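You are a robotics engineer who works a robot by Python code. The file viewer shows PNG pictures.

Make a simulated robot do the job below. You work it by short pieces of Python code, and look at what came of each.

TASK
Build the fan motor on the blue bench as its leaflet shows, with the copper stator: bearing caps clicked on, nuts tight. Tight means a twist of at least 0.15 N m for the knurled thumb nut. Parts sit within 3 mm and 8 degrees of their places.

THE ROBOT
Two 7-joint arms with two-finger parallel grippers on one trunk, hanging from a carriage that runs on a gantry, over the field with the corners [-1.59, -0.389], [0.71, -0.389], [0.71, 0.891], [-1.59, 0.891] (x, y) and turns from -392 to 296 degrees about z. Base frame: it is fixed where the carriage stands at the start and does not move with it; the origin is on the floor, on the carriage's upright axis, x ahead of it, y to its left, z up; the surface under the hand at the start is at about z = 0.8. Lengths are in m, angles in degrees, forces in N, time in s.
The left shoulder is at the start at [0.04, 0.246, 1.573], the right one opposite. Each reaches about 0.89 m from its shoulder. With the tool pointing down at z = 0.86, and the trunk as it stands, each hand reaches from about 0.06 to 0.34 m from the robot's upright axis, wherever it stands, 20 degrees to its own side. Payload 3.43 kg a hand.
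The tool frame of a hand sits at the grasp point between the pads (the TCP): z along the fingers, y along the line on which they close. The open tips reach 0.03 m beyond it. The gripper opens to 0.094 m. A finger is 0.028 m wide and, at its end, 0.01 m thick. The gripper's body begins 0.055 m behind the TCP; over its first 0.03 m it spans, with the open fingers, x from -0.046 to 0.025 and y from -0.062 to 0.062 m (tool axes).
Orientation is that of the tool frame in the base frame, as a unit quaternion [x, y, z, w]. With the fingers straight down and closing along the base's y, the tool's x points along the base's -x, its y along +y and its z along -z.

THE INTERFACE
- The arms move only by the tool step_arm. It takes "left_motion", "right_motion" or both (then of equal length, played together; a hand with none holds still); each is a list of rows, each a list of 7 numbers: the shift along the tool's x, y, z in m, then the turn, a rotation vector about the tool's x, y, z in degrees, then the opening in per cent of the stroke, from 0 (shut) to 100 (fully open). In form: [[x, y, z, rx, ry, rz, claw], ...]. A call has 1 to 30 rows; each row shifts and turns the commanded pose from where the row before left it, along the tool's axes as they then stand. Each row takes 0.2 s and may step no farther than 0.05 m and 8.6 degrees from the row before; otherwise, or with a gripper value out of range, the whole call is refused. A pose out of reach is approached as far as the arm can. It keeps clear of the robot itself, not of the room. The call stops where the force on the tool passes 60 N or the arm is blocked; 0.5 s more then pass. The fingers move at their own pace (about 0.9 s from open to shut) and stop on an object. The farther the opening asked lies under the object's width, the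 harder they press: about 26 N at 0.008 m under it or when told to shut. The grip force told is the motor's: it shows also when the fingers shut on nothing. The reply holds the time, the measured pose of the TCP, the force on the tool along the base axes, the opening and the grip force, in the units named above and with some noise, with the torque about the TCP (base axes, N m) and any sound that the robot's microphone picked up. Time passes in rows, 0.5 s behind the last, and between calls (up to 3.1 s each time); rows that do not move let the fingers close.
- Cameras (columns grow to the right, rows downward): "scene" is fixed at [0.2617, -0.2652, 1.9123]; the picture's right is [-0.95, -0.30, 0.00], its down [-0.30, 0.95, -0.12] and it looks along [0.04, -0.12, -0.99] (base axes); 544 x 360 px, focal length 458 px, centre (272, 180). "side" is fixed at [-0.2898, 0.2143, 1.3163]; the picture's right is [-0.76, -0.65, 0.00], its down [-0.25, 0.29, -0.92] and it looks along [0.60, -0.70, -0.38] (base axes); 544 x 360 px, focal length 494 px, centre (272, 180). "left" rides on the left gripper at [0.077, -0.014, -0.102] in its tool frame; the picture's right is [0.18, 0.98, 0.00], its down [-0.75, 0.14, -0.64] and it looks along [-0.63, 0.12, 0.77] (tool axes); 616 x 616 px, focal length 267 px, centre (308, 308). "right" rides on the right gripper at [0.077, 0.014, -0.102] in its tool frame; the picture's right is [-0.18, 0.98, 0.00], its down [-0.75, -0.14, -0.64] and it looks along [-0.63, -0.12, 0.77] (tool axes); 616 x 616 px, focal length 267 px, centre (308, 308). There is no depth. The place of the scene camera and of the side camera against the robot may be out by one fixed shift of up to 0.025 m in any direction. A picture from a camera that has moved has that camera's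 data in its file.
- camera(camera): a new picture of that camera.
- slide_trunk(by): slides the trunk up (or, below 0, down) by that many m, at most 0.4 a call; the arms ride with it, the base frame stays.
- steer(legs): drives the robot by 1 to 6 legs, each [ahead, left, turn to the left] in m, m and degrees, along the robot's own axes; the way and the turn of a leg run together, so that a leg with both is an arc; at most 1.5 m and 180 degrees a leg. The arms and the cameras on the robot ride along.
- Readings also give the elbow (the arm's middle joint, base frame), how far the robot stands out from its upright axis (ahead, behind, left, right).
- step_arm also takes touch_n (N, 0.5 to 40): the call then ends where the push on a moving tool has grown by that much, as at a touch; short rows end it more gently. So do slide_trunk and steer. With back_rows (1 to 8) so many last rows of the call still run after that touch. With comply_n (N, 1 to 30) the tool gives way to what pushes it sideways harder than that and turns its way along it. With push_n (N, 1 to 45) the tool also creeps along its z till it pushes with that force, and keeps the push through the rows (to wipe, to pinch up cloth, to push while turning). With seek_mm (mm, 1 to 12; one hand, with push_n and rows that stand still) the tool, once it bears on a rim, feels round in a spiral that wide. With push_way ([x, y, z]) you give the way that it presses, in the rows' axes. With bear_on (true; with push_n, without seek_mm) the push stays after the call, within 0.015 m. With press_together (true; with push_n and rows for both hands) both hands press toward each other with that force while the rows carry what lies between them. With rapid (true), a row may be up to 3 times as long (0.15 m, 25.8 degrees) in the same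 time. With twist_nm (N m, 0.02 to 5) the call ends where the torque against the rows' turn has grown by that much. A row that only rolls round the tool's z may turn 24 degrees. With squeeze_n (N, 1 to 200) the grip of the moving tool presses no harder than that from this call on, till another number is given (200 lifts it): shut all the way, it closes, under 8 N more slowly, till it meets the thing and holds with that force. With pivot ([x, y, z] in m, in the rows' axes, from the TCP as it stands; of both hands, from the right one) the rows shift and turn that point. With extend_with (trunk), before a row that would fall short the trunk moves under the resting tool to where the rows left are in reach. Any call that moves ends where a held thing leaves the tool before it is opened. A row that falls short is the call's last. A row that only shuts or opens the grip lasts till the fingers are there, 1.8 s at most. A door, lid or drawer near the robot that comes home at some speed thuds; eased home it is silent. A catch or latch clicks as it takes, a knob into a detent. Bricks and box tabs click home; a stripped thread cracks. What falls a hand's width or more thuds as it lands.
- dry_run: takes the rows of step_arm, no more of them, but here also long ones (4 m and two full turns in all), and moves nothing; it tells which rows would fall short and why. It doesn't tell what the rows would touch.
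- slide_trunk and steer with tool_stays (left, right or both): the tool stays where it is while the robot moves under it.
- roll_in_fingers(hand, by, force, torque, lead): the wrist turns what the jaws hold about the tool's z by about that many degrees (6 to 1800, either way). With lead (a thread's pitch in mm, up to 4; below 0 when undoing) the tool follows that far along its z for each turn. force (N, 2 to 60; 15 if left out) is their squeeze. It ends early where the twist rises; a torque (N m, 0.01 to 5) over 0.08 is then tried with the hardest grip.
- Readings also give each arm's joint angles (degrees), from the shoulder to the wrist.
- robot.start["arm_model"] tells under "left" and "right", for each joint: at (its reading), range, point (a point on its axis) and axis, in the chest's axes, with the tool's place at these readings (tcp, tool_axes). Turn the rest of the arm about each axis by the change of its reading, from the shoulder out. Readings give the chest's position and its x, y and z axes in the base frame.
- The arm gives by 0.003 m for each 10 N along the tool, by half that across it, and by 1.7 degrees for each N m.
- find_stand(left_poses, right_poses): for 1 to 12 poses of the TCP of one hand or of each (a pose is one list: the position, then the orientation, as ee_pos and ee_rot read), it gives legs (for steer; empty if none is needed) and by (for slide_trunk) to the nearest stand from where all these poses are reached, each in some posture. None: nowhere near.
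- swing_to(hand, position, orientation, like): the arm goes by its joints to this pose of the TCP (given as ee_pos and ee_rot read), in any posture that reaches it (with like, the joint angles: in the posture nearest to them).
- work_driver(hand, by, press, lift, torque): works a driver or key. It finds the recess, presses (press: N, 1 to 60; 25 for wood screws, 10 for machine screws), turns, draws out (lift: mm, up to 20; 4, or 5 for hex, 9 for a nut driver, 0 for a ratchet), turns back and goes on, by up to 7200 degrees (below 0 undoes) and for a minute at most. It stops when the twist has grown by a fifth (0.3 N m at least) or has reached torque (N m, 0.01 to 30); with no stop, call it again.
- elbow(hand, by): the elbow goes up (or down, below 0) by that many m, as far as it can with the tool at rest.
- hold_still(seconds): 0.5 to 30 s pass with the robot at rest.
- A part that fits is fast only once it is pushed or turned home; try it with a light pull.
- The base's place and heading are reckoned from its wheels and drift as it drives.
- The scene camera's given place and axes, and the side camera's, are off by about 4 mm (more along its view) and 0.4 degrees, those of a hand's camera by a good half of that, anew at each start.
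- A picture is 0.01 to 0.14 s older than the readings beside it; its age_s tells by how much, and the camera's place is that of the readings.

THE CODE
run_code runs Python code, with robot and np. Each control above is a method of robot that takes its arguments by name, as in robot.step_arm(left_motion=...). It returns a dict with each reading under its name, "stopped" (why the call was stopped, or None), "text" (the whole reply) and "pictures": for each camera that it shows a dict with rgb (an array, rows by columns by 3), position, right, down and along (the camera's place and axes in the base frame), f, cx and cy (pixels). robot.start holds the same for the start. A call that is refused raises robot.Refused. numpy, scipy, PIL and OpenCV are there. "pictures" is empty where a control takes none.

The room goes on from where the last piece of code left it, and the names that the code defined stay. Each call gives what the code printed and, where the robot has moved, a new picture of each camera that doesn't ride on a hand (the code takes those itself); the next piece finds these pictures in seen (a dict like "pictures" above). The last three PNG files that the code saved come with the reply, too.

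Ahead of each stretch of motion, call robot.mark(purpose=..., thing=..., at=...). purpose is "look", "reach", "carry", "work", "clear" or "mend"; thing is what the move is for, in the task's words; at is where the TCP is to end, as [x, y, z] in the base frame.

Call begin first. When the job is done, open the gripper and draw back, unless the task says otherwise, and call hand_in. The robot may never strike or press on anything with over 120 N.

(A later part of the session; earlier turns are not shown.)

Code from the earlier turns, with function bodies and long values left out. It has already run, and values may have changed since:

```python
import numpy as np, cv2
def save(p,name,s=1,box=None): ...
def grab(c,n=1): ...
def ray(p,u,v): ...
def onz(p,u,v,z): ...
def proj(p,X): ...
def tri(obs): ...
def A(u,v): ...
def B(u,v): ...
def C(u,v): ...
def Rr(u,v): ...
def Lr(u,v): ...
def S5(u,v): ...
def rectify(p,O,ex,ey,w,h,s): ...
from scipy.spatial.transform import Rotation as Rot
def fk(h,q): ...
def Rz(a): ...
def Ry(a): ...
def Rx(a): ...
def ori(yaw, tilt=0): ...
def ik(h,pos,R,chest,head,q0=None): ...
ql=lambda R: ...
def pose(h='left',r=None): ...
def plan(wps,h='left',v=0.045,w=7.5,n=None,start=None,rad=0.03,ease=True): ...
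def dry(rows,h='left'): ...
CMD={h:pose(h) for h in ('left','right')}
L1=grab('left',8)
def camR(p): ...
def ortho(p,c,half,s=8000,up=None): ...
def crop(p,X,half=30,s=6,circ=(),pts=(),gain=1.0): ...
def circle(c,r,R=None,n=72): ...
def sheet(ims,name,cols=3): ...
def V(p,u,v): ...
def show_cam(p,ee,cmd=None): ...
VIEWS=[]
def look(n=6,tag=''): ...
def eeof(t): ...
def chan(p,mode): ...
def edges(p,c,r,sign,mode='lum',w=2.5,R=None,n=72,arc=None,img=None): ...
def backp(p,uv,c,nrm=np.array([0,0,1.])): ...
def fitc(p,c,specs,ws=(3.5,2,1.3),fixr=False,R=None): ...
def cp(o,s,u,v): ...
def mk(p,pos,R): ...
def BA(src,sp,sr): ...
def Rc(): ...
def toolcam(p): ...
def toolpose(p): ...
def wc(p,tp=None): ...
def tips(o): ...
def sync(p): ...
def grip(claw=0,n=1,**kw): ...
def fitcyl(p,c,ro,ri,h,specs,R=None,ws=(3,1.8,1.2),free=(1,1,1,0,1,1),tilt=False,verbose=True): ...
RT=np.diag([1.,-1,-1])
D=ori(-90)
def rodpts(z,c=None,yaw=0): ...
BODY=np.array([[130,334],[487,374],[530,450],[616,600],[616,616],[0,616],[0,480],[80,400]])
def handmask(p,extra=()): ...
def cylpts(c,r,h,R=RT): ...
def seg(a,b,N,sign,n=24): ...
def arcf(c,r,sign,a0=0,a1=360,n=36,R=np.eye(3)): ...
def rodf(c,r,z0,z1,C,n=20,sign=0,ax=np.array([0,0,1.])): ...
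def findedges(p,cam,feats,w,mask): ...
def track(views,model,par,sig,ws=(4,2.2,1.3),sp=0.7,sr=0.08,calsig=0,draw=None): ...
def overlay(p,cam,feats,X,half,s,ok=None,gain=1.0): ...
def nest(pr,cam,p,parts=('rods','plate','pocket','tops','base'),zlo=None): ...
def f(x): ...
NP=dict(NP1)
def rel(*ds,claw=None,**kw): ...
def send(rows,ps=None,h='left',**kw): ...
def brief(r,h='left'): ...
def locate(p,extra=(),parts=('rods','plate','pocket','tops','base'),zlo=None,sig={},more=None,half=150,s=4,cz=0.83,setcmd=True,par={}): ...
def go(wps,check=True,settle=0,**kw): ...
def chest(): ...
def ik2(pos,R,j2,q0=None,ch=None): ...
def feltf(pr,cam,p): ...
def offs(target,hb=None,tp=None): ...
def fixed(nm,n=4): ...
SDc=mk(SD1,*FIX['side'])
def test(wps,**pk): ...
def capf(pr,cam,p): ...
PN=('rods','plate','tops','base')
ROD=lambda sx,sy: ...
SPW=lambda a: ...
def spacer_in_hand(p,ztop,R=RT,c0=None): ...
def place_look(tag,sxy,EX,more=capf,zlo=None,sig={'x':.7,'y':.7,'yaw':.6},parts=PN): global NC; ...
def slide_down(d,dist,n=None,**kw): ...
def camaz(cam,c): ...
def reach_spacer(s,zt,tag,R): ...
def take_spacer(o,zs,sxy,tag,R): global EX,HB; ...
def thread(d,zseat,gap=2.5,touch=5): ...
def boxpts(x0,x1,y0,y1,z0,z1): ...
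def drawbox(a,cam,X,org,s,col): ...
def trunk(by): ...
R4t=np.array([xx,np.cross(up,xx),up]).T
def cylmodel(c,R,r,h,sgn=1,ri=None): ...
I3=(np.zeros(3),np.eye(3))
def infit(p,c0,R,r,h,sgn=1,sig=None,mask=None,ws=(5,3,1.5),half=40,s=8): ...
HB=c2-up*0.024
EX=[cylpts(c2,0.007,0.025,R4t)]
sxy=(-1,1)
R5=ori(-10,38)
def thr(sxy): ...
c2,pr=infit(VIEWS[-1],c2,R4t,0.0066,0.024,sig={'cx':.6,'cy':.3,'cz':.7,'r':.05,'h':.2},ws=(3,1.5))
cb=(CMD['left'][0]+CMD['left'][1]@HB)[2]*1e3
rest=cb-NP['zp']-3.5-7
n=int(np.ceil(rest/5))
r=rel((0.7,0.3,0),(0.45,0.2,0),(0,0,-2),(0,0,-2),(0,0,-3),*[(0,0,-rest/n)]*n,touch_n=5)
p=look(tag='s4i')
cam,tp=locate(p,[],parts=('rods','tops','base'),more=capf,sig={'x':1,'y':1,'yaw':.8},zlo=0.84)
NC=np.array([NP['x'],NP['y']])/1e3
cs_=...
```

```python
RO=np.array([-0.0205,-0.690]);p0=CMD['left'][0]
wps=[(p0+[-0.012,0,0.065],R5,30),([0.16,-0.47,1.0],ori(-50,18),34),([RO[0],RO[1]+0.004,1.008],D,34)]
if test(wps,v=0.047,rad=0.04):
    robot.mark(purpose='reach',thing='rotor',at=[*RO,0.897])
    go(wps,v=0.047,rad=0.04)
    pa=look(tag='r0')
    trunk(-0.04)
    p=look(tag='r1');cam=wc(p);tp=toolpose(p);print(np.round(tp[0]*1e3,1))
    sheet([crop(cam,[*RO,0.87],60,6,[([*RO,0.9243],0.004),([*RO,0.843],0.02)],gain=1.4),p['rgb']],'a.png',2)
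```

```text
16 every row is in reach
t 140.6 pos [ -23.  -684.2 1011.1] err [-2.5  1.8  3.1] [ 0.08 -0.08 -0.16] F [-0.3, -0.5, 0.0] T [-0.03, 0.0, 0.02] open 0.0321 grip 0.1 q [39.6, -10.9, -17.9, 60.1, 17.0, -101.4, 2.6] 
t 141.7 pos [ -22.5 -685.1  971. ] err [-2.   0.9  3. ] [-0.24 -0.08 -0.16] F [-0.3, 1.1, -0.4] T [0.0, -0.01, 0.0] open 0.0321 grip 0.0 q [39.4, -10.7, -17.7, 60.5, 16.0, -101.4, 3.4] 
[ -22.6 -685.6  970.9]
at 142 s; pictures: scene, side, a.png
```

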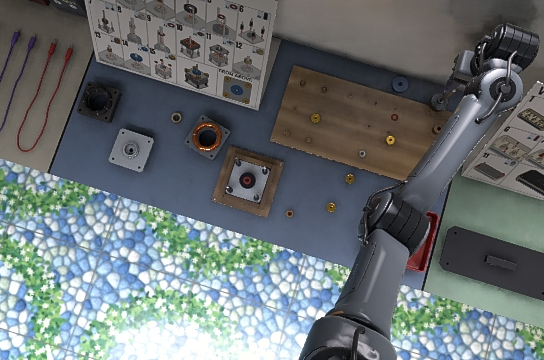

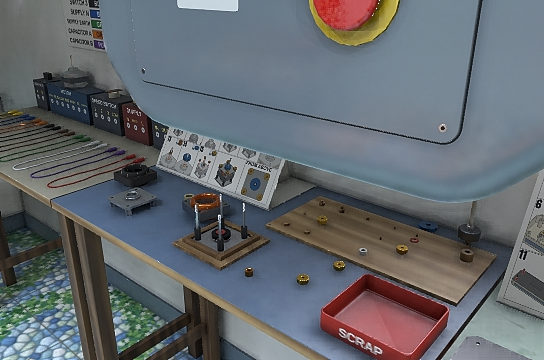

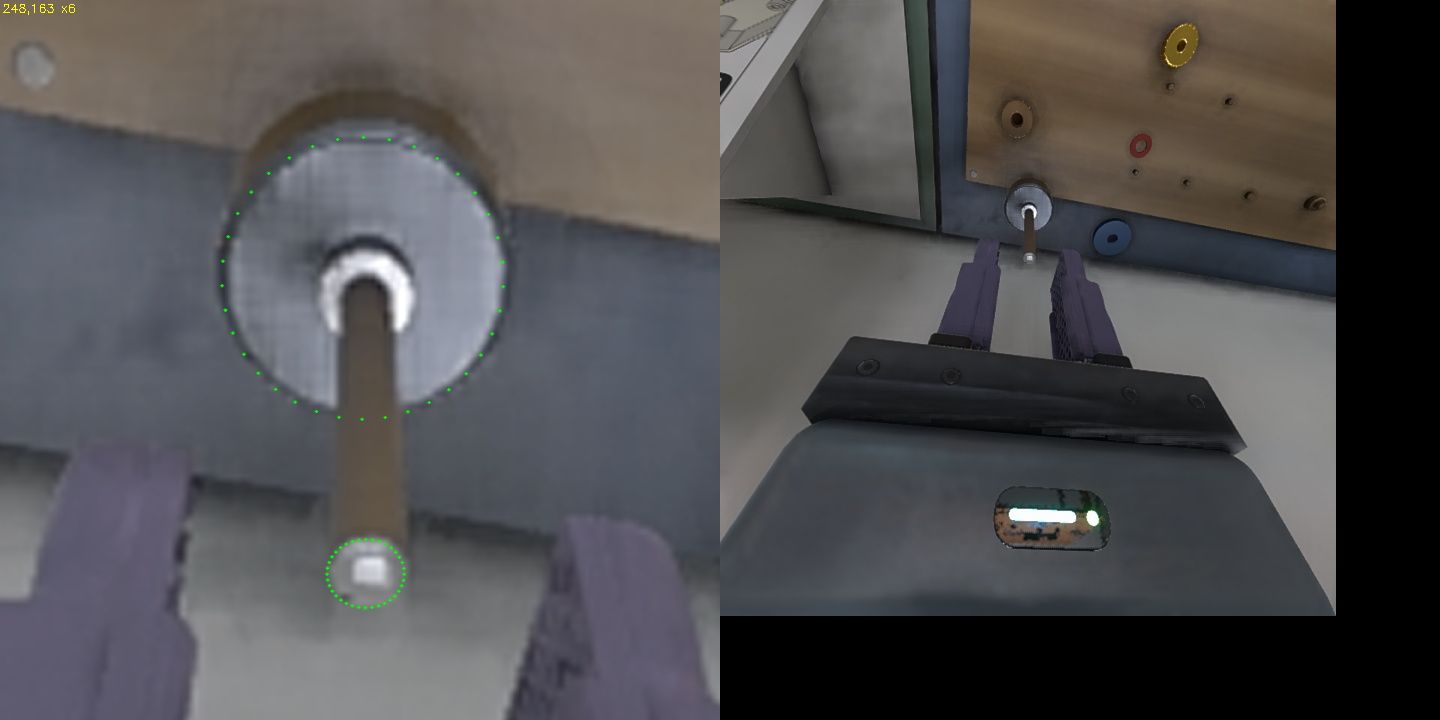

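```python
RP={'x':-20.3,'y':-689.9,'zt':924.3,'rt':1.6,'rs':4.0,'zb':843.,'rb':20.,'zl':823.,'zc':848.,'rc':6.5}
def rotorm(pr,cam,p,R=np.eye(3),parts='tsbc'):
    o=np.array([pr['x'],pr['y'],0])/1e3;Rm=R@Rot.from_rotvec(np.radians([pr.get('ax',0),pr.get('ay',0),0])).as_matrix();ax=Rm[:,2]
    base=np.array([pr['x'],pr['y'],pr.get('z0',pr['zb'])])/1e3
    at=lambda z:base+ax*(z-pr['zb'])/1e3
    v=Rm.T@(cam['position']-base);a=np.degrees(np.arctan2(v[1],v[0]));nn=np.cross(ax,Rm@[np.cos(np.radians(a)),np.sin(np.radians(a)),0]);fe=[]
    if 't' in parts: fe+=[arcf(at(pr['zt']),pr['rt']/1e3,-1,n=10,R=Rm)]
    if 's' in parts: fe+=[seg(at(pr['zc']+4)+s*nn*pr['rs']/1e3,at(pr['zt']-5)+s*nn*pr['rs']/1e3,s*nn,0,24) for s in (1,-1)]
    if 'b' in parts: fe+=[arcf(at(pr['zb']),pr['rb']/1e3,0,a+95,a+165,12,Rm),arcf(at(pr['zb']),pr['rb']/1e3,0,a+195,a+265,12,Rm),arcf(at(pr['zl']),pr['rb']/1e3,0,a-80,a+80,24,Rm)]
    if 'c' in parts: fe+=[arcf(at(pr['zc']),pr['rc']/1e3,-1,a-120,a+120,16,Rm)]
    return fe
vv=[VIEWS[-2],VIEWS[-1],L1]
vs=[(q,handmask(q),toolpose(q)) for q in vv]
RP1,cs=track(vs,rotorm,RP,{'x':2,'y':2,'zt':2,'rt':.5,'rs':.2,'zb':2,'rb':.6,'zl':3,'zc':3,'rc':1},ws=(3,2,1.3))
ims=[overlay(v[0],c[0],rotorm(RP1,c[0],v[0]),[*RO,0.865],55,5,e[2],gain=1.3) for v,c,e in zip(vs,cs,track.E)]
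cR=[RP1['x']/1e3,RP1['y']/1e3]
ims.append(crop(SDc,[*cR,0.825],22,12,[([*cR,RP1['zl']/1e3],0.02),([*cR,0.800],0.004),([*cR,RP1['zb']/1e3],0.02)],gain=1.6))
sheet(ims,'a.png',2)
```

```text
{'x': (np.float64(-20.03), np.float64(0.46)), 'y': (np.float64(-688.89), np.float64(0.63)), 'zt': (np.float64(924.94), np.float64(0.84)), 'rt': (np.float64(1.75), np.float64(0.16)), 'rs': (np.float64(3.84), np.float64(0.08)), 'zb': (np.float64(841.55), np.float64(1.19)), 'rb': (np.float64(20.02), np.float64(0.22)), 'zl': (np.float64(822.0), np.float64(1.39)), 'zc': (np.float64(849.03), np.float64(1.19)), 'rc': (np.float64(6.23), np.float64(0.16))}
  r0 corr [-0.1  -0.05 -0.09 -0.02  0.   -0.  ] sd [0.45 0.5  0.66] n 111
  r1 corr [ 0.18  0.18 -0.05 -0.01 -0.01  0.  ] sd [0.45 0.49 0.63] n 119
  L1 corr [-0.11 -0.26  0.24 -0.01 -0.01 -0.01] sd [0.52 0.58 0.61] n 116
at 142 s; pictures: a.png
```

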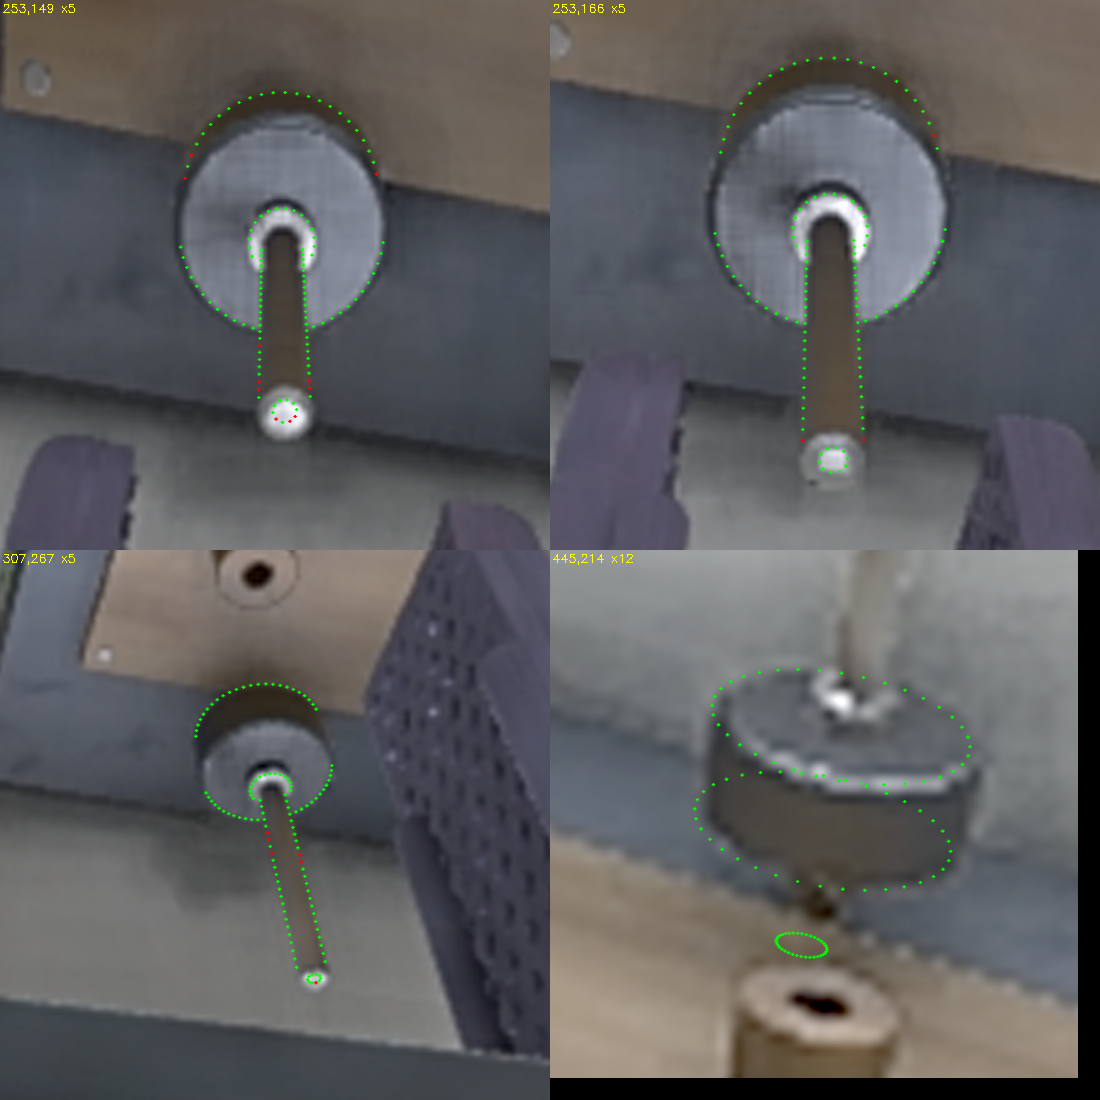

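```python
RP=RP1;tp=cs[1][1]
CMD['left']=(0.65*tp[0]+0.35*CMD['left'][0],CMD['left'][1])
go([([*cR,0.945],D,30),([*cR,0.897],D,28)],v=0.025)
p=look(tag='r2');tp=toolpose(p)
def rot_in_hand(p,pr0,sig,parts='sbc',Rup=RT):
    m=lambda pr,cam,q:rotorm(pr,cam,q,Rup,parts)
    mk_=np.zeros((616,616),np.uint8);cv2.fillPoly(mk_,[BODY],1)
    if p['open']<0.015: mk_=handmask(p)
    pr,cs=track([(p,mk_,I3)],m,pr0,sig,ws=(4,2.2,1.3),sp=1e-4,sr=1e-5)
    rot_in_hand.im=overlay(p,cs[0][0],m(pr,cs[0][0],p),[0,0,0.03],75,5,track.E[0][2],gain=1.3);return pr
up=tp[1].T@np.array([0,0,1.]);xx=np.array([1.,0,0]);xx-=up*(xx@up);xx/=np.linalg.norm(xx);RUP=np.array([xx,np.cross(up,xx),up]).T
b0=tp[1].T@(np.r_[cR,RP['zb']/1e3]-tp[0])*1e3;print(b0)
RH=rot_in_hand(p,{**RP,'x':b0[0],'y':b0[1],'z0':b0[2],'ax':0,'ay':0},{'x':1.5,'y':1.5,'z0':0.7},'tsbc',RUP)
sheet([rot_in_hand.im],'a.png',1)
```

```text
t 143.2 pos [ -21.  -687.7  897.3] err [-1.   1.2  0.3] [ 0.08 -0.08 -0.16] F [0.0, -0.9, 0.4] T [-0.02, 0.0, -0.03] open 0.0273 grip 0.1 q [39.7, -12.4, -14.2, 47.8, 14.2, -89.2, 3.3] 
[-0.83986497  0.22816454 56.04088509]
{'x': (np.float64(-0.42), np.float64(0.3)), 'y': (np.float64(1.09), np.float64(0.1)), 'z0': (np.float64(55.83), np.float64(0.6))}
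  r2 corr [-0. -0.  0. -0.  0.  0.] sd [0. 0. 0.] n 100
at 143 s; pictures: scene, side, a.png
```

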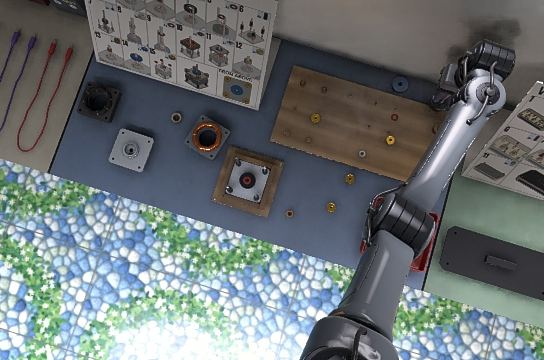

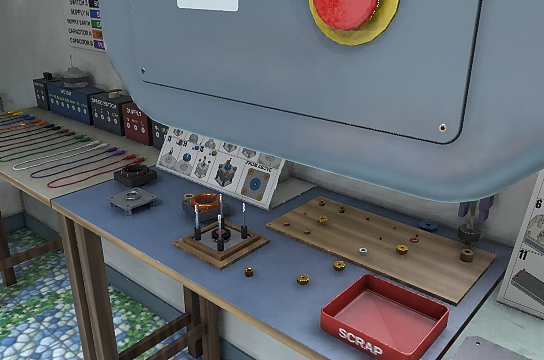

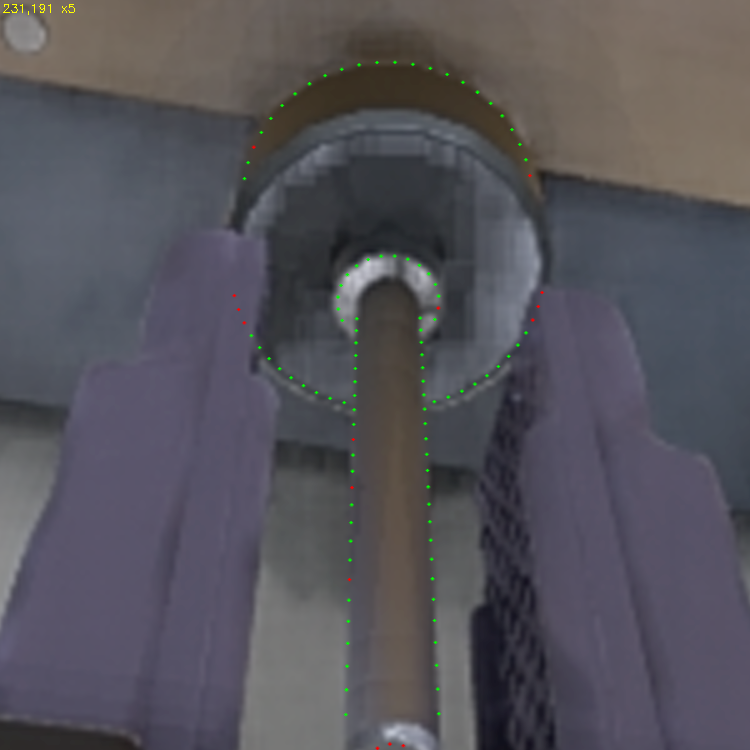

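```python
r=send([[0,0.0011,0,0,0,0,18],[0,0,0,0,0,0,0]],None,squeeze_n=25)
p=look(tag='r3')
RH2=rot_in_hand(p,{**RH,'y':-0.2},{'x':1.5,'y':1.0,'z0':0.3},'sbc',RUP);im1=rot_in_hand.im
robot.mark(purpose='carry',thing='rotor',at=[*map(float,NC),0.912])
trunk(0.10)
p=look(tag='r4')
RH3=rot_in_hand(p,RH2,{'x':1.5,'y':1.0,'z0':0.3},'sbc',RUP)
sheet([im1,rot_in_hand.im],'a.png',2)
```

```text
t 144.1 pos [ -19.9 -689.1  899.2] err [-1.  -0.2  2.2] [-0.   -0.   -0.16] F [0.3, -0.3, 0.0] T [-0.03, 0.03, 0.0] open 0.0077 grip 26.7 q [39.8, -12.4, -14.1, 47.7, 14.2, -89.2, 3.3] 
{'x': (np.float64(0.15), np.float64(0.25)), 'y': (np.float64(0.01), np.float64(0.35)), 'z0': (np.float64(55.81), np.float64(0.3))}
  r3 corr [-0. -0.  0.  0. -0. -0.] sd [0. 0. 0.] n 24
t 145.9 pos [ -18.6 -688.1  996.9] err [ 0.3  0.8 -0.1] [ 0.08 -0.08 -0.16] F [-0.1, -0.2, -2.9] T [-0.02, -0.04, 0.02] open 0.0077 grip 25.9 q [39.6, -12.2, -14.1, 47.9, 13.7, -89.2, 3.6] 
{'x': (np.float64(0.12), np.float64(0.2)), 'y': (np.float64(-0.31), np.float64(0.29)), 'z0': (np.float64(55.79), np.float64(0.3))}
  r4 corr [ 0.  0.  0. -0. -0.  0.] sd [0. 0. 0.] n 25
at 146 s; pictures: scene, side, a.png
```

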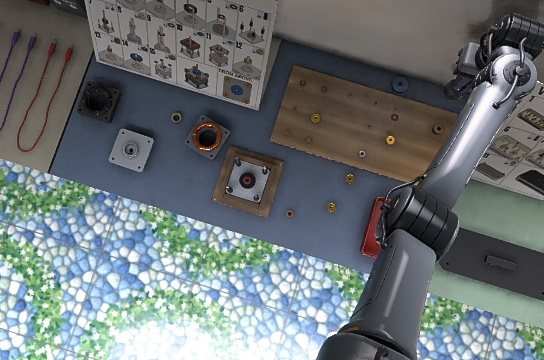

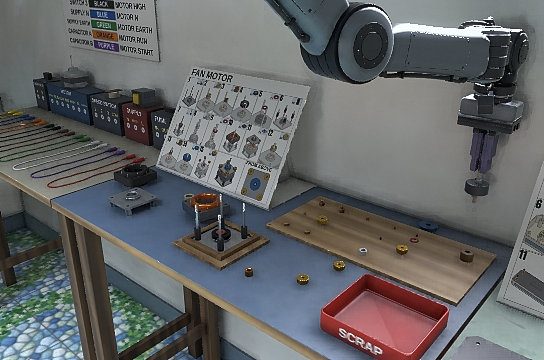

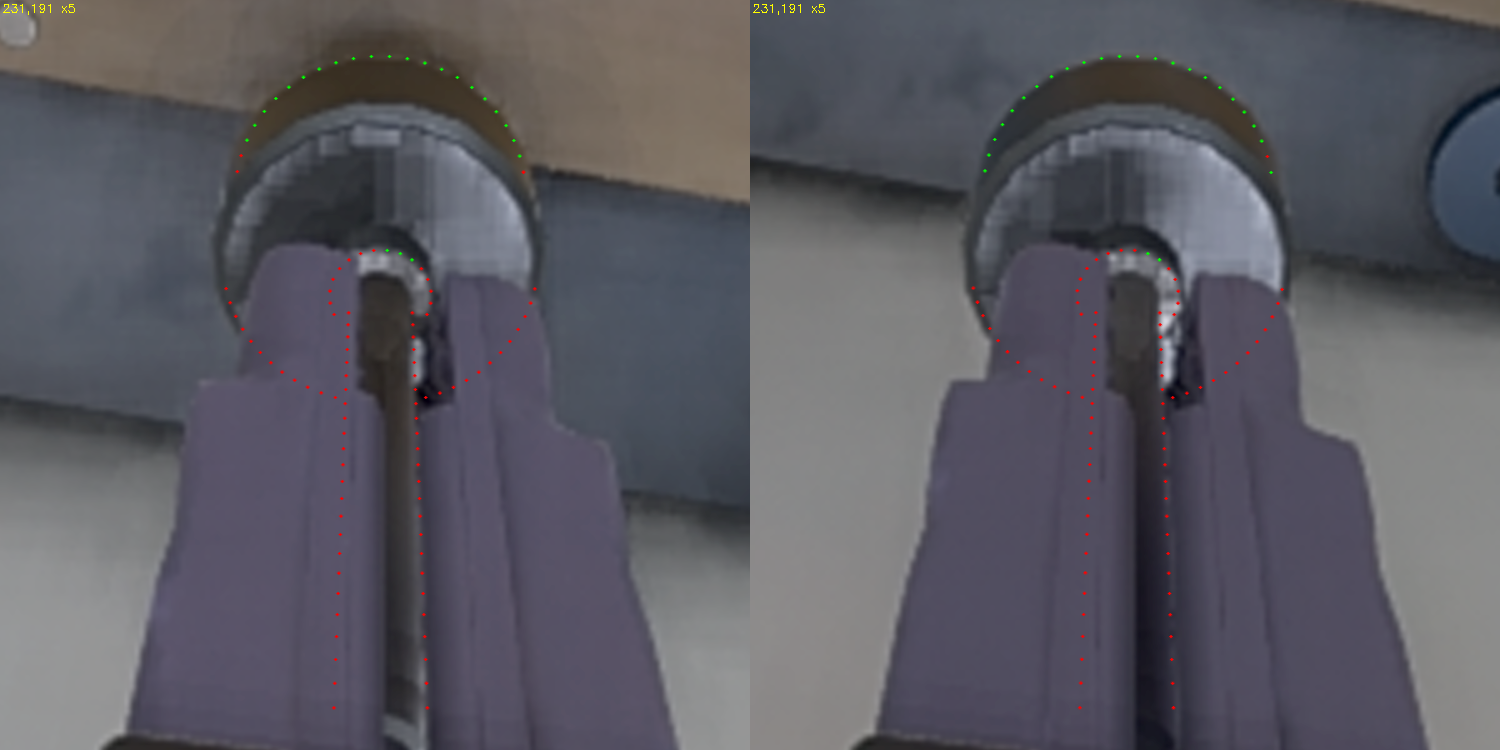

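```python
SDr=fixed('side',8);tp4=toolpose(VIEWS[-1])
HB=np.array([RH3['x'],-0.2,RH3['z0']])/1e3-RUP[:,2]*(RP['zb']-800.0)/1e3;print(HB)
EX=[cylpts([0,0,0.053],0.0205,0.024),cylpts([0,0,0.07],0.007,0.028)]
tipw=tp4[0]+tp4[1]@HB
im0=crop(SDr,tipw+[0,0,0.02],22,14,pts=[tipw],gain=1.6)
CMD['left']=(tp4[0],CMD['left'][1]);p0=CMD['left'][0]
go([([0.10,-0.58,1.0],D),([NC[0]-0.004,NC[1]-0.022,1.0],D)],v=0.04,rad=0.08)
def spf(pr,cam,p):
    fe=capf(pr,cam,p)
    return fe
PN2=('rods','tops','base')
p=look(tag='r5');cam,tp=locate(p,EX,parts=PN,more=capf,sig={'x':1,'y':1,'yaw':.8},zlo=0.84,half=80,s=4)
NP.update({k:locate.pr[k] for k in ('x','y','yaw')});NC=np.array([NP['x'],NP['y']])/1e3
ow=fitcyl(cam,[*NC,0.8265],0.009,0.0043,0.0015,[('to',-1,'rg'),('ti',1,'rb')],free=(1,1,0,1,1,0))
sheet([im0,locate.im,crop(cam,[*NC,0.826],24,13,ow[4],gain=1.6)],'a.png',2)
```

```text
[ 2.02660197e-05 -2.67231265e-04  9.73471739e-02]
t 151.5 pos [ 355.8 -400.6  999.8] err [-1.1 -2.6 -0.2] [-0.08 -0.08 -0.16] F [-0.6, -0.4, -2.8] T [0.0, 0.01, -0.01] open 0.0077 grip 26.3 q [58.0, 78.9, -90.2, 106.7, -60.9, -14.4, 112.8] 
{'x': (np.float64(360.37), np.float64(0.17)), 'y': (np.float64(-375.89), np.float64(0.16)), 'yaw': (np.float64(-0.26), np.float64(0.15))}
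  r5 corr [-0.6   0.53  0.21  0.01  0.01 -0.01] sd [0.25 0.23 0.33] n 318
TCP [ 355.55 -399.88 1001.16] vs cmd [-1.36 -1.84  1.16] [ 0.02 -0.06 -0.09]
cyl c [ 361.1  -375.35  826.5 ] OD 18.7 ID 8.04 h 1.5 tilt [0. 0.] res px 0.13 [72, 72]
at 152 s; pictures: scene, side, a.png
```

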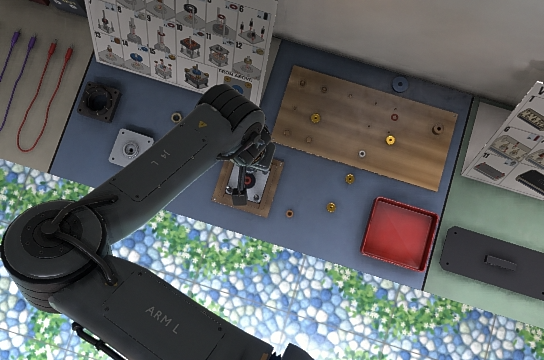

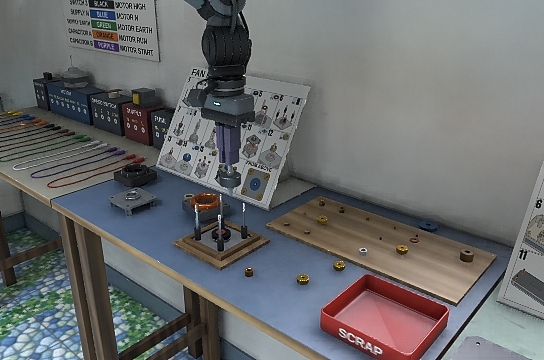

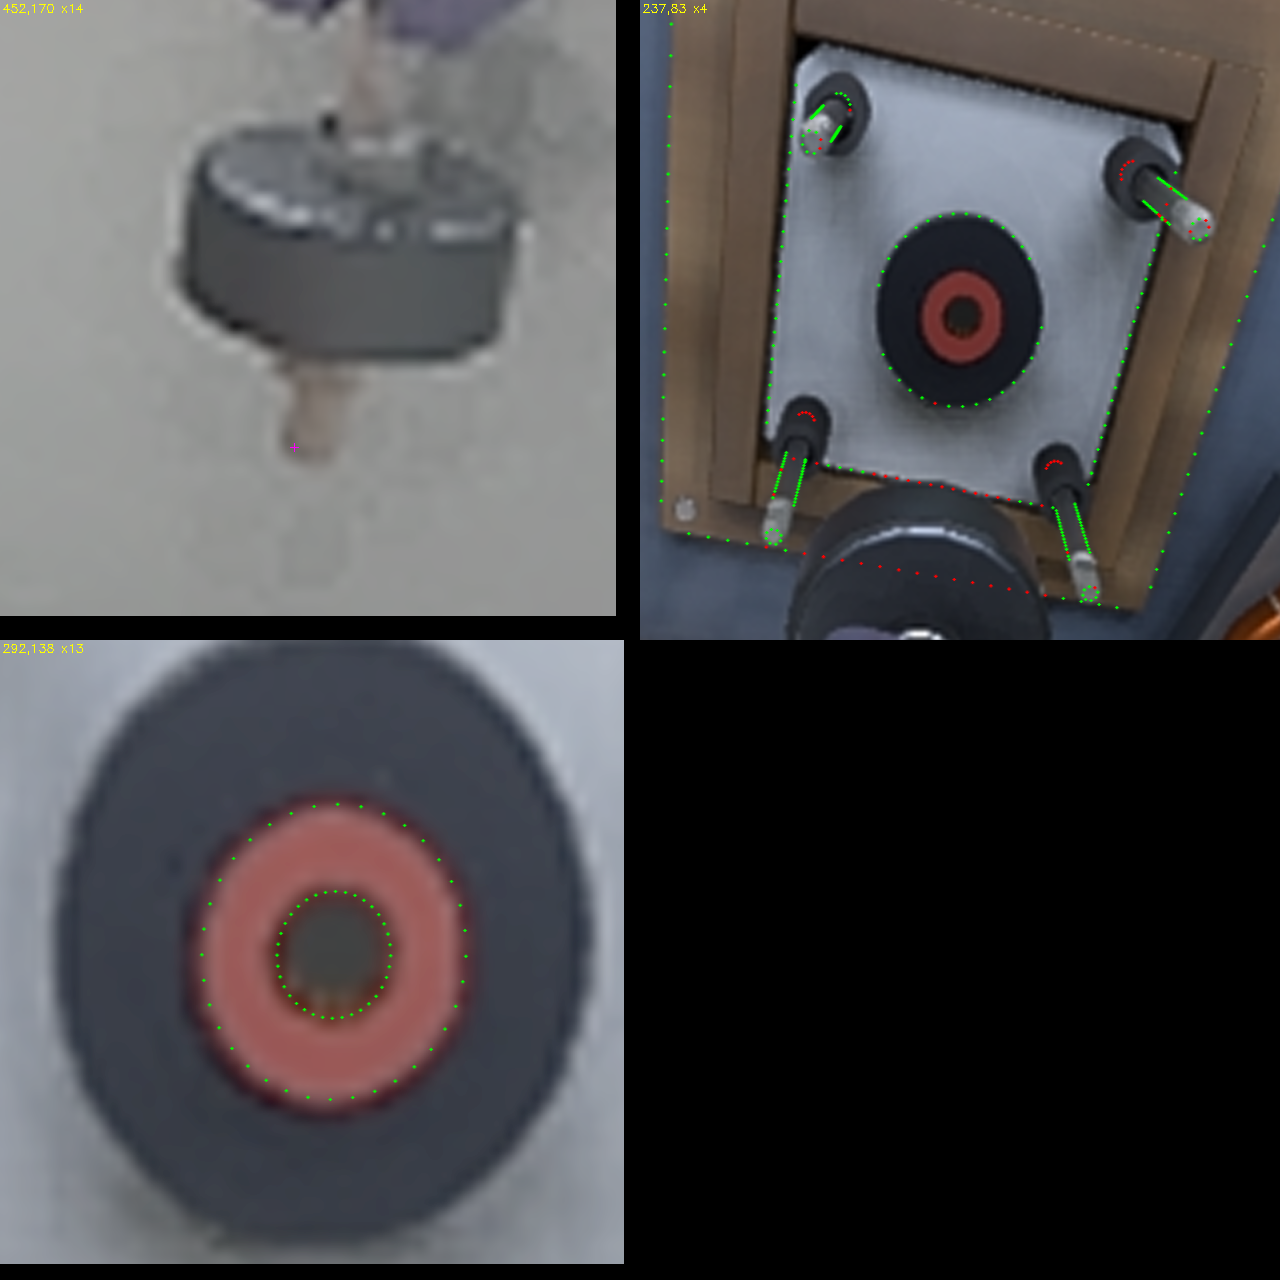

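```python
WOFF=np.array([0.0006,0.0003])
def centre_look(tag,zt,off=np.zeros(2),more=None,parts=PN,zlo=0.84,sig={'x':.6,'y':.6,'yaw':.5},half=150,s=3,cz=0.85):
    global NC
    p=look(tag=tag);cam,tp=locate(p,EX,parts=parts,more=more,sig=sig,zlo=zlo,half=half,s=s,cz=cz)
    NP.update({k:locate.pr[k] for k in sig});NC=np.array([NP['x'],NP['y']])/1e3
    return offs([*(NC+off),zt])
tg=np.r_[NC+WOFF,0.8265+0.009]-D@HB
go([([tg[0],tg[1],0.995],D),(tg,D)],v=0.025,rad=0.012)
d=centre_look('r6',0.8265,WOFF)
RH4=rot_in_hand(VIEWS[-1],RH3,{'x':1.5,'y':1.0,'z0':0.3},'sbc',RUP)
r=rel((d[0]*0.5,d[1]*0.5,(d[2]+2.5)*0.55),(d[0]*0.3,d[1]*0.3,(d[2]+2.5)*0.45))
d=centre_look('r7',0.8265,WOFF)
SDr=fixed('side',8);tp=VIEWS[-1]['tp']
sheet([locate.im,crop(SDr,[*NC,0.835],22,14,pts=[tp[0]+tp[1]@HB,[*NC,0.8265]],gain=1.6)],'a.png',2)
```

```text
t 153.2 pos [ 361.1 -374.7  930.9] err [-0.1  0.9 -1.9] [-0.08 -0.08 -0.16] F [0.4, 1.1, -2.6] T [0.01, -0.01, 0.0] open 0.0077 grip 25.9 q [49.8, 75.8, -93.6, 100.6, -48.9, -16.3, 107.7] 
{'x': (np.float64(360.32), np.float64(0.15)), 'y': (np.float64(-375.77), np.float64(0.19)), 'yaw': (np.float64(-0.34), np.float64(0.19))}
  r6 corr [-0.24  0.2   0.78  0.   -0.01 -0.  ] sd [0.19 0.19 0.28] n 186
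TCP [ 360.48 -374.62  931.94] vs cmd [-0.76  0.98 -0.91] [-0.08 -0.05 -0.11]
to go [ 0.62 -0.73 -8.09]
{'x': (np.float64(0.23), np.float64(0.2)), 'y': (np.float64(-0.29), np.float64(0.25)), 'z0': (np.float64(55.77), np.float64(0.3))}
  r6 corr [-0. -0.  0. -0. -0. -0.] sd [0. 0. 0.] n 24
t 153.9 pos [ 362.7 -377.4  926.8] err [ 1.7 -2.2  0.5] [-0.08 -0.08 -0.  ] F [0.2, -0.1, -3.3] T [0.0, -0.03, 0.03] open 0.0077 grip 26.3 q [49.5, 75.3, -93.7, 99.4, -48.3, -15.9, 107.2] 
{'x': (np.float64(360.25), np.float64(0.15)), 'y': (np.float64(-375.83), np.float64(0.18)), 'yaw': (np.float64(-0.36), np.float64(0.17))}
  r7 corr [ 0.16  0.71  0.38  0.01 -0.01 -0.01] sd [0.18 0.18 0.26] n 194
TCP [ 362.83 -376.36  927.32] vs cmd [ 1.85 -1.15  0.97] [-0.02 -0.06 -0.01]
to go [-1.82  0.85 -3.47]
at 154 s; pictures: scene, side, a.png
```

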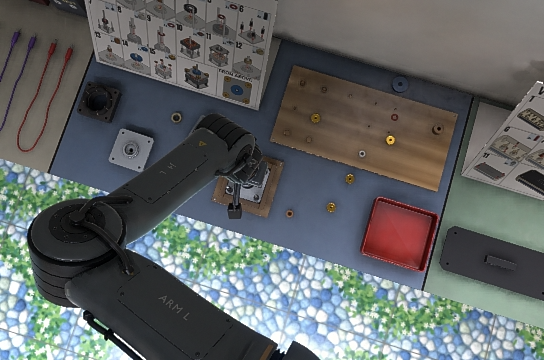

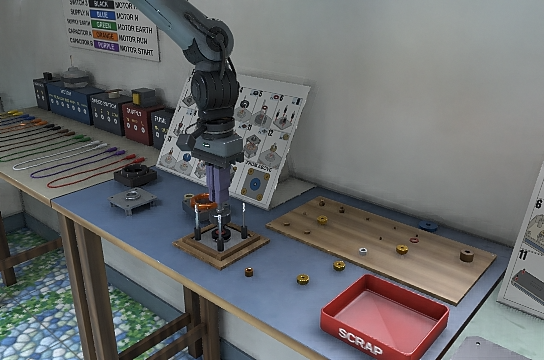

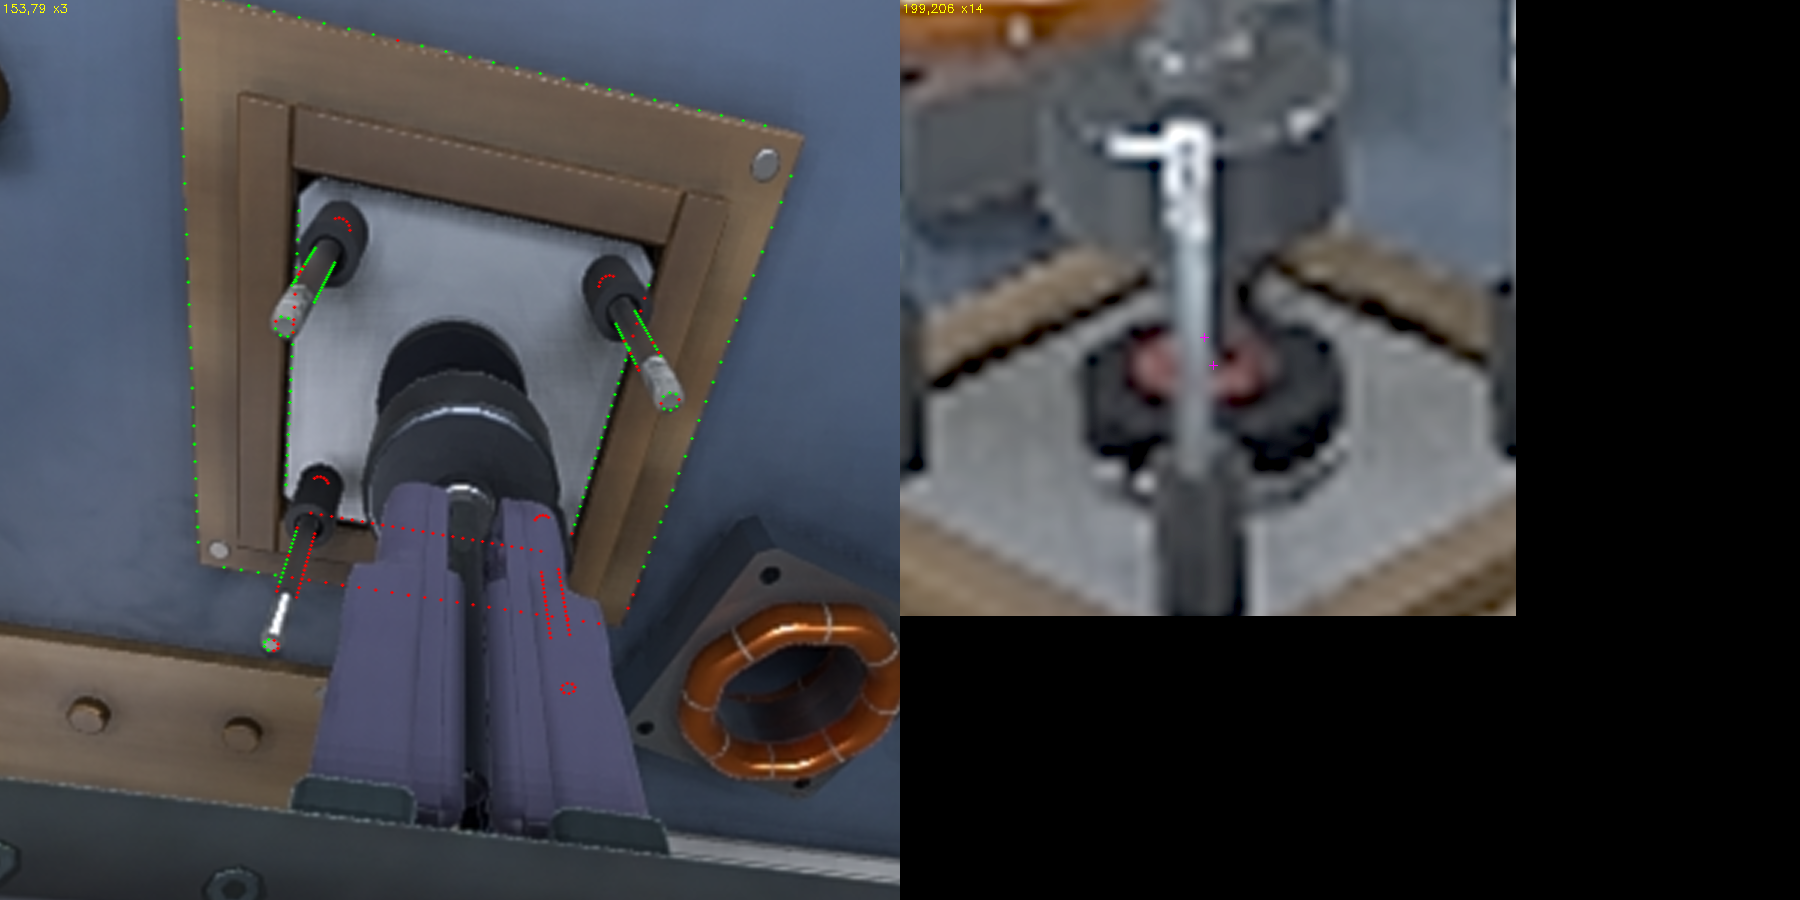

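```python
r=rel((-1.5,0.6,-1.0),(0,0,-2),(0,0,-2),(0,0,-2),(0,0,-2),(0,0,-2),(0,0,-2),(0,0,-2),(0,0,-2),(0,0,-1.5),(0,0,-1.5),touch_n=6)
d=centre_look('r8',0.8265,WOFF)
RH4=rot_in_hand(VIEWS[-1],RH3,{'x':1.5,'y':1.0,'z0':0.3},'sbc',RUP)
SDr=fixed('side',8);tp=VIEWS[-1]['tp']
sheet([locate.im[150:750,150:750],crop(SDr,[*NC,0.835],22,14,pts=[tp[0]+tp[1]@HB,[*NC,0.8265]],gain=1.6)],'a.png',2)
```

```text
t 156.3 pos [ 360.1 -373.9  912.8] err [0. 0. 0.] [-0.08 -0.08 -0.  ] F [0.0, -0.4, -2.3] T [0.01, 0.01, 0.0] open 0.0077 grip 26.2 q [48.1, 73.8, -94.0, 97.7, -46.5, -16.2, 106.7] STOP
   > stopped in row 9 (left hand): the force on the tool changed by as much as was asked; the commanded pose now lies on the row's line, as far along as the tool got
{'x': (np.float64(360.31), np.float64(0.15)), 'y': (np.float64(-375.84), np.float64(0.18)), 'yaw': (np.float64(-0.35), np.float64(0.19))}
  r8 corr [-0.16 -0.21  0.06 -0.   -0.01 -0.01] sd [0.17 0.17 0.25] n 182
TCP [ 360.25 -374.66  913.37] vs cmd [ 0.15 -0.76  0.57] [-0.05 -0.05  0.03]
to go [ 0.83 -0.82 10.48]
{'x': (np.float64(0.24), np.float64(0.19)), 'y': (np.float64(-0.32), np.float64(0.23)), 'z0': (np.float64(55.78), np.float64(0.3))}
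  r8 corr [-0.  0.  0. -0.  0. -0.] sd [0. 0. 0.] n 26
at 156 s; pictures: scene, side, a.png
```

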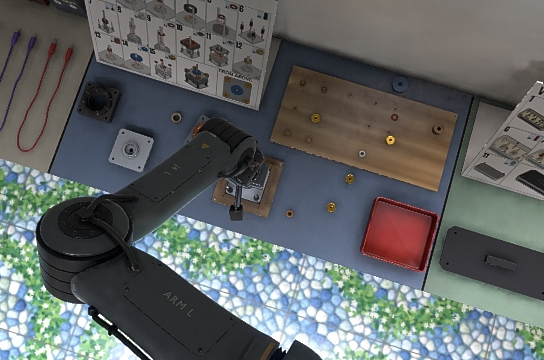

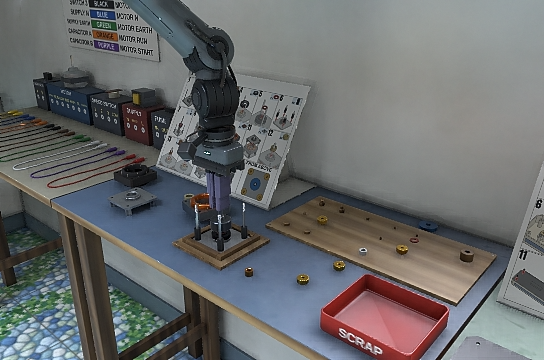

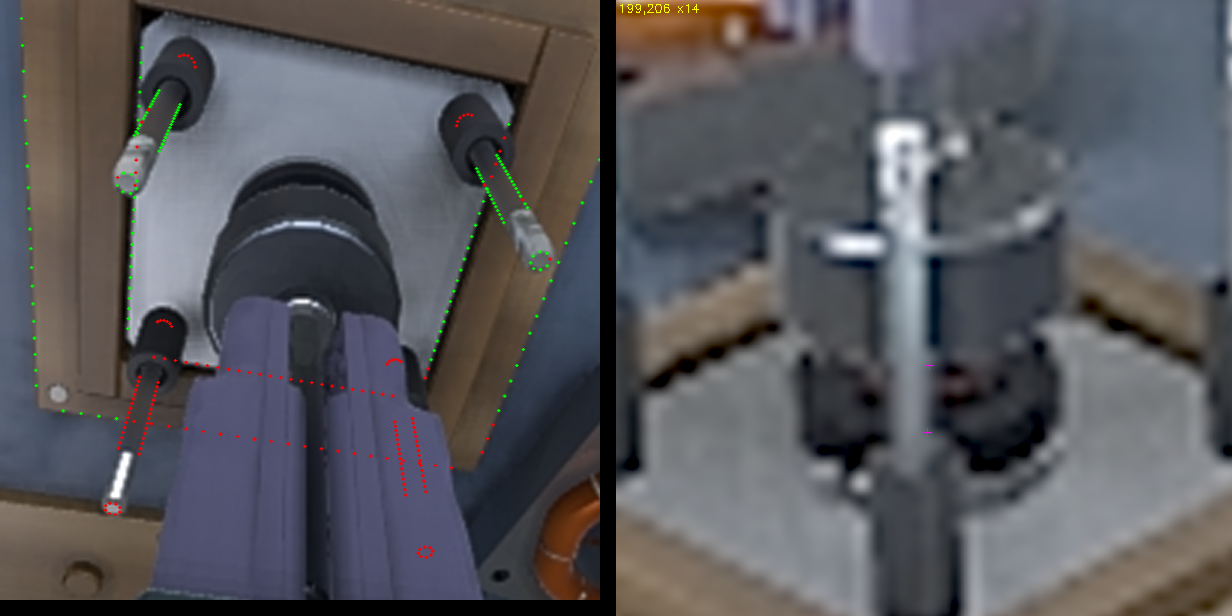

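```python
r=rel((0,0,-0.6),(0,0,0),claw=[0,32])
robot.mark(purpose='clear',thing='rotor',at=[*map(float,NC),0.99])
p0=CMD['left'][0]
go([(p0+[0,0,0.075],D,32)],v=0.03)
p=look(tag='r9');EX=[]
def rotn(pr,cam,p,parts='tsbc'):
    q={**RP,'x':pr['rx'],'y':pr['ry'],'z0':pr['rz'],'ax':pr['ax'],'ay':pr['ay']};return rotorm(q,cam,p,np.eye(3),parts)
RN_={'rx':NP['x']+0.5,'ry':NP['y'],'rz':856.5,'ax':0,'ay':0}
cam,tp=locate(p,[],parts=PN,more=rotn,par=RN_,sig={'x':.6,'y':.6,'yaw':.5,'rx':1,'ry':1,'rz':1.5,'ax':1,'ay':1},zlo=0.84,half=100,s=5,cz=0.87)
NP.update({k:locate.pr[k] for k in ('x','y','yaw')});NC=np.array([NP['x'],NP['y']])/1e3;RN_={k:locate.pr[k] for k in RN_}
sheet([locate.im],'a.png',1)
```

```text
t 157.1 pos [ 361.8 -375.   912.3] err [ 1.6 -0.3 -0.5] [-0.08 -0.08 -0.  ] F [-0.1, -0.4, 0.0] T [0.01, -0.01, -0.03] open 0.0296 grip 0.1 q [48.1, 73.8, -94.0, 97.5, -46.5, -16.0, 106.5] 
t 158.6 pos [ 360.9 -374.8  988.8] err [ 0.7 -0.1  1. ] [-0.08 -0.08 -0.16] F [0.7, -0.2, 1.0] T [-0.01, -0.05, -0.01] open 0.0296 grip 0.1 q [52.9, 81.5, -88.8, 108.6, -57.2, -15.7, 111.1] 
{'x': (np.float64(360.33), np.float64(0.18)), 'y': (np.float64(-375.87), np.float64(0.19)), 'yaw': (np.float64(-0.4), np.float64(0.17)), 'rx': (np.float64(360.48), np.float64(0.24)), 'ry': (np.float64(-375.08), np.float64(0.4)), 'rz': (np.float64(857.02), np.float64(1.23)), 'ax': (np.float64(-0.42), np.float64(0.31)), 'ay': (np.float64(0.05), np.float64(0.22))}
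  r9 corr [-0.6  -0.38  0.42 -0.01 -0.01  0.01] sd [0.24 0.23 0.35] n 344
TCP [ 360.74 -375.07  989.41] vs cmd [ 0.49 -0.42  1.64] [-0.04 -0.06 -0.1 ]
at 159 s; pictures: scene, side, a.png
```

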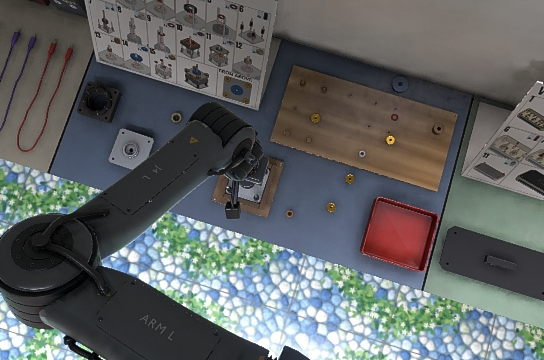

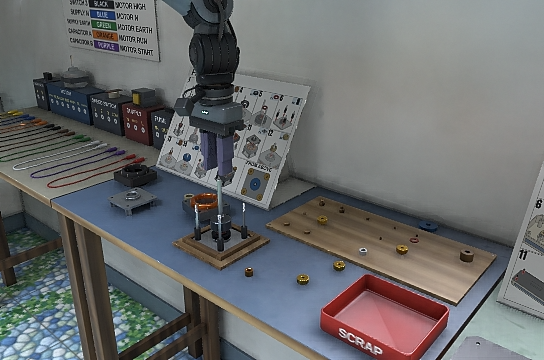

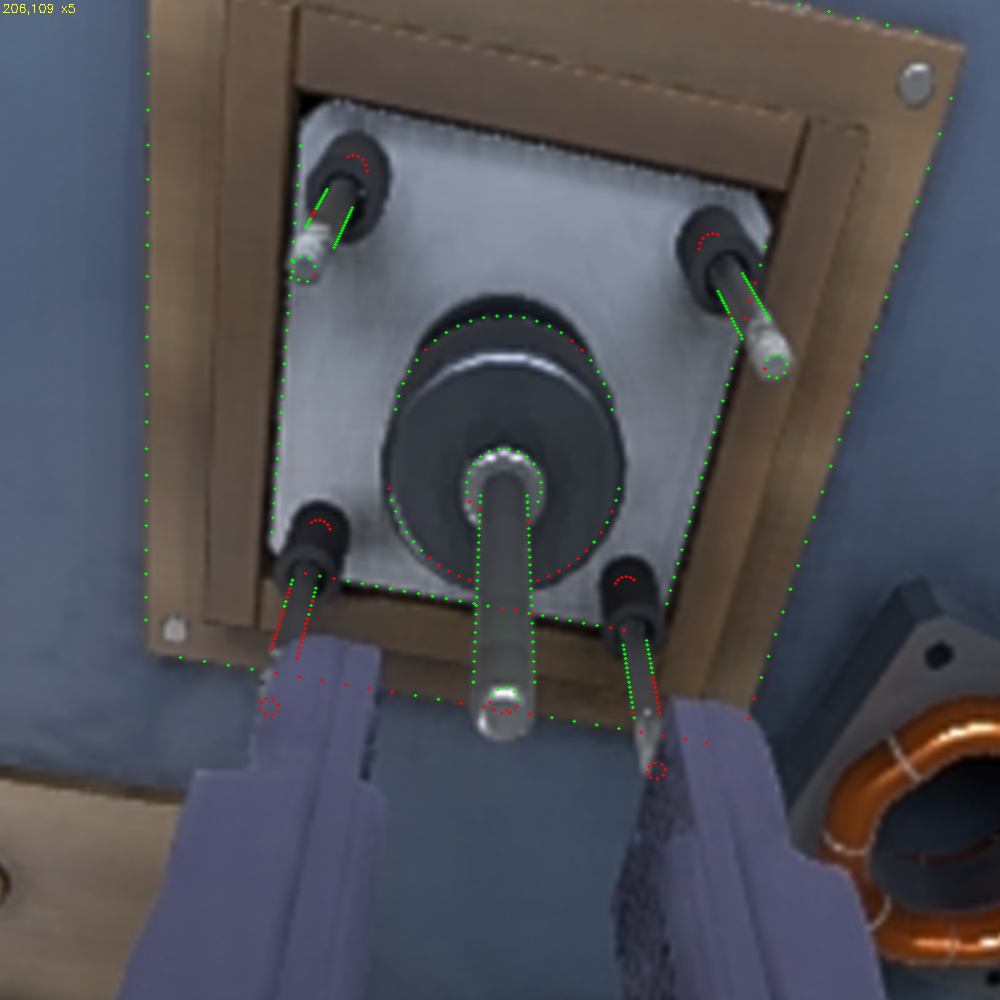

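```python
WS=np.array([0.1178,-0.5198]);p0=CMD['left'][0]
robot.mark(purpose='reach',thing='white sleeve',at=[*WS,0.841])
go([([0.26,-0.435,0.99],D,30),([*WS,0.93],D,28),([*WS,0.862],D,28)],v=0.045,rad=0.04)
p=look(tag='v1');cam=wc(p);tp=toolpose(p)
SLV=[('to',-1,'b'),('ti',1,'b'),('bo',-1,'br',[(30,150)])]
o=fitcyl(cam,[*WS,0.8157],0.0075,0.0043,0.008,SLV,free=(1,1,0,1,1,1),ws=(5,3,1.5))
sheet([crop(cam,o[0],36,8,o[4]),p['rgb']],'a.png',2)
```

```text
t 161.4 pos [ 119.7 -517.4  859.1] err [ 1.9  2.4 -2.9] [ 0.16 -0.32  0.16] F [-0.2, -0.2, -1.0] T [0.0, 0.0, -0.02] open 0.0266 grip 0.1 q [53.0, 30.8, -92.2, 70.7, -58.3, -22.2, 123.2] 
cyl c [ 119.22 -518.4   815.7 ] OD 14.96 ID 9.52 h 7.94 tilt [0. 0.] res px 0.14 [72, 72, 25]
at 161 s; pictures: scene, side, a.png
```

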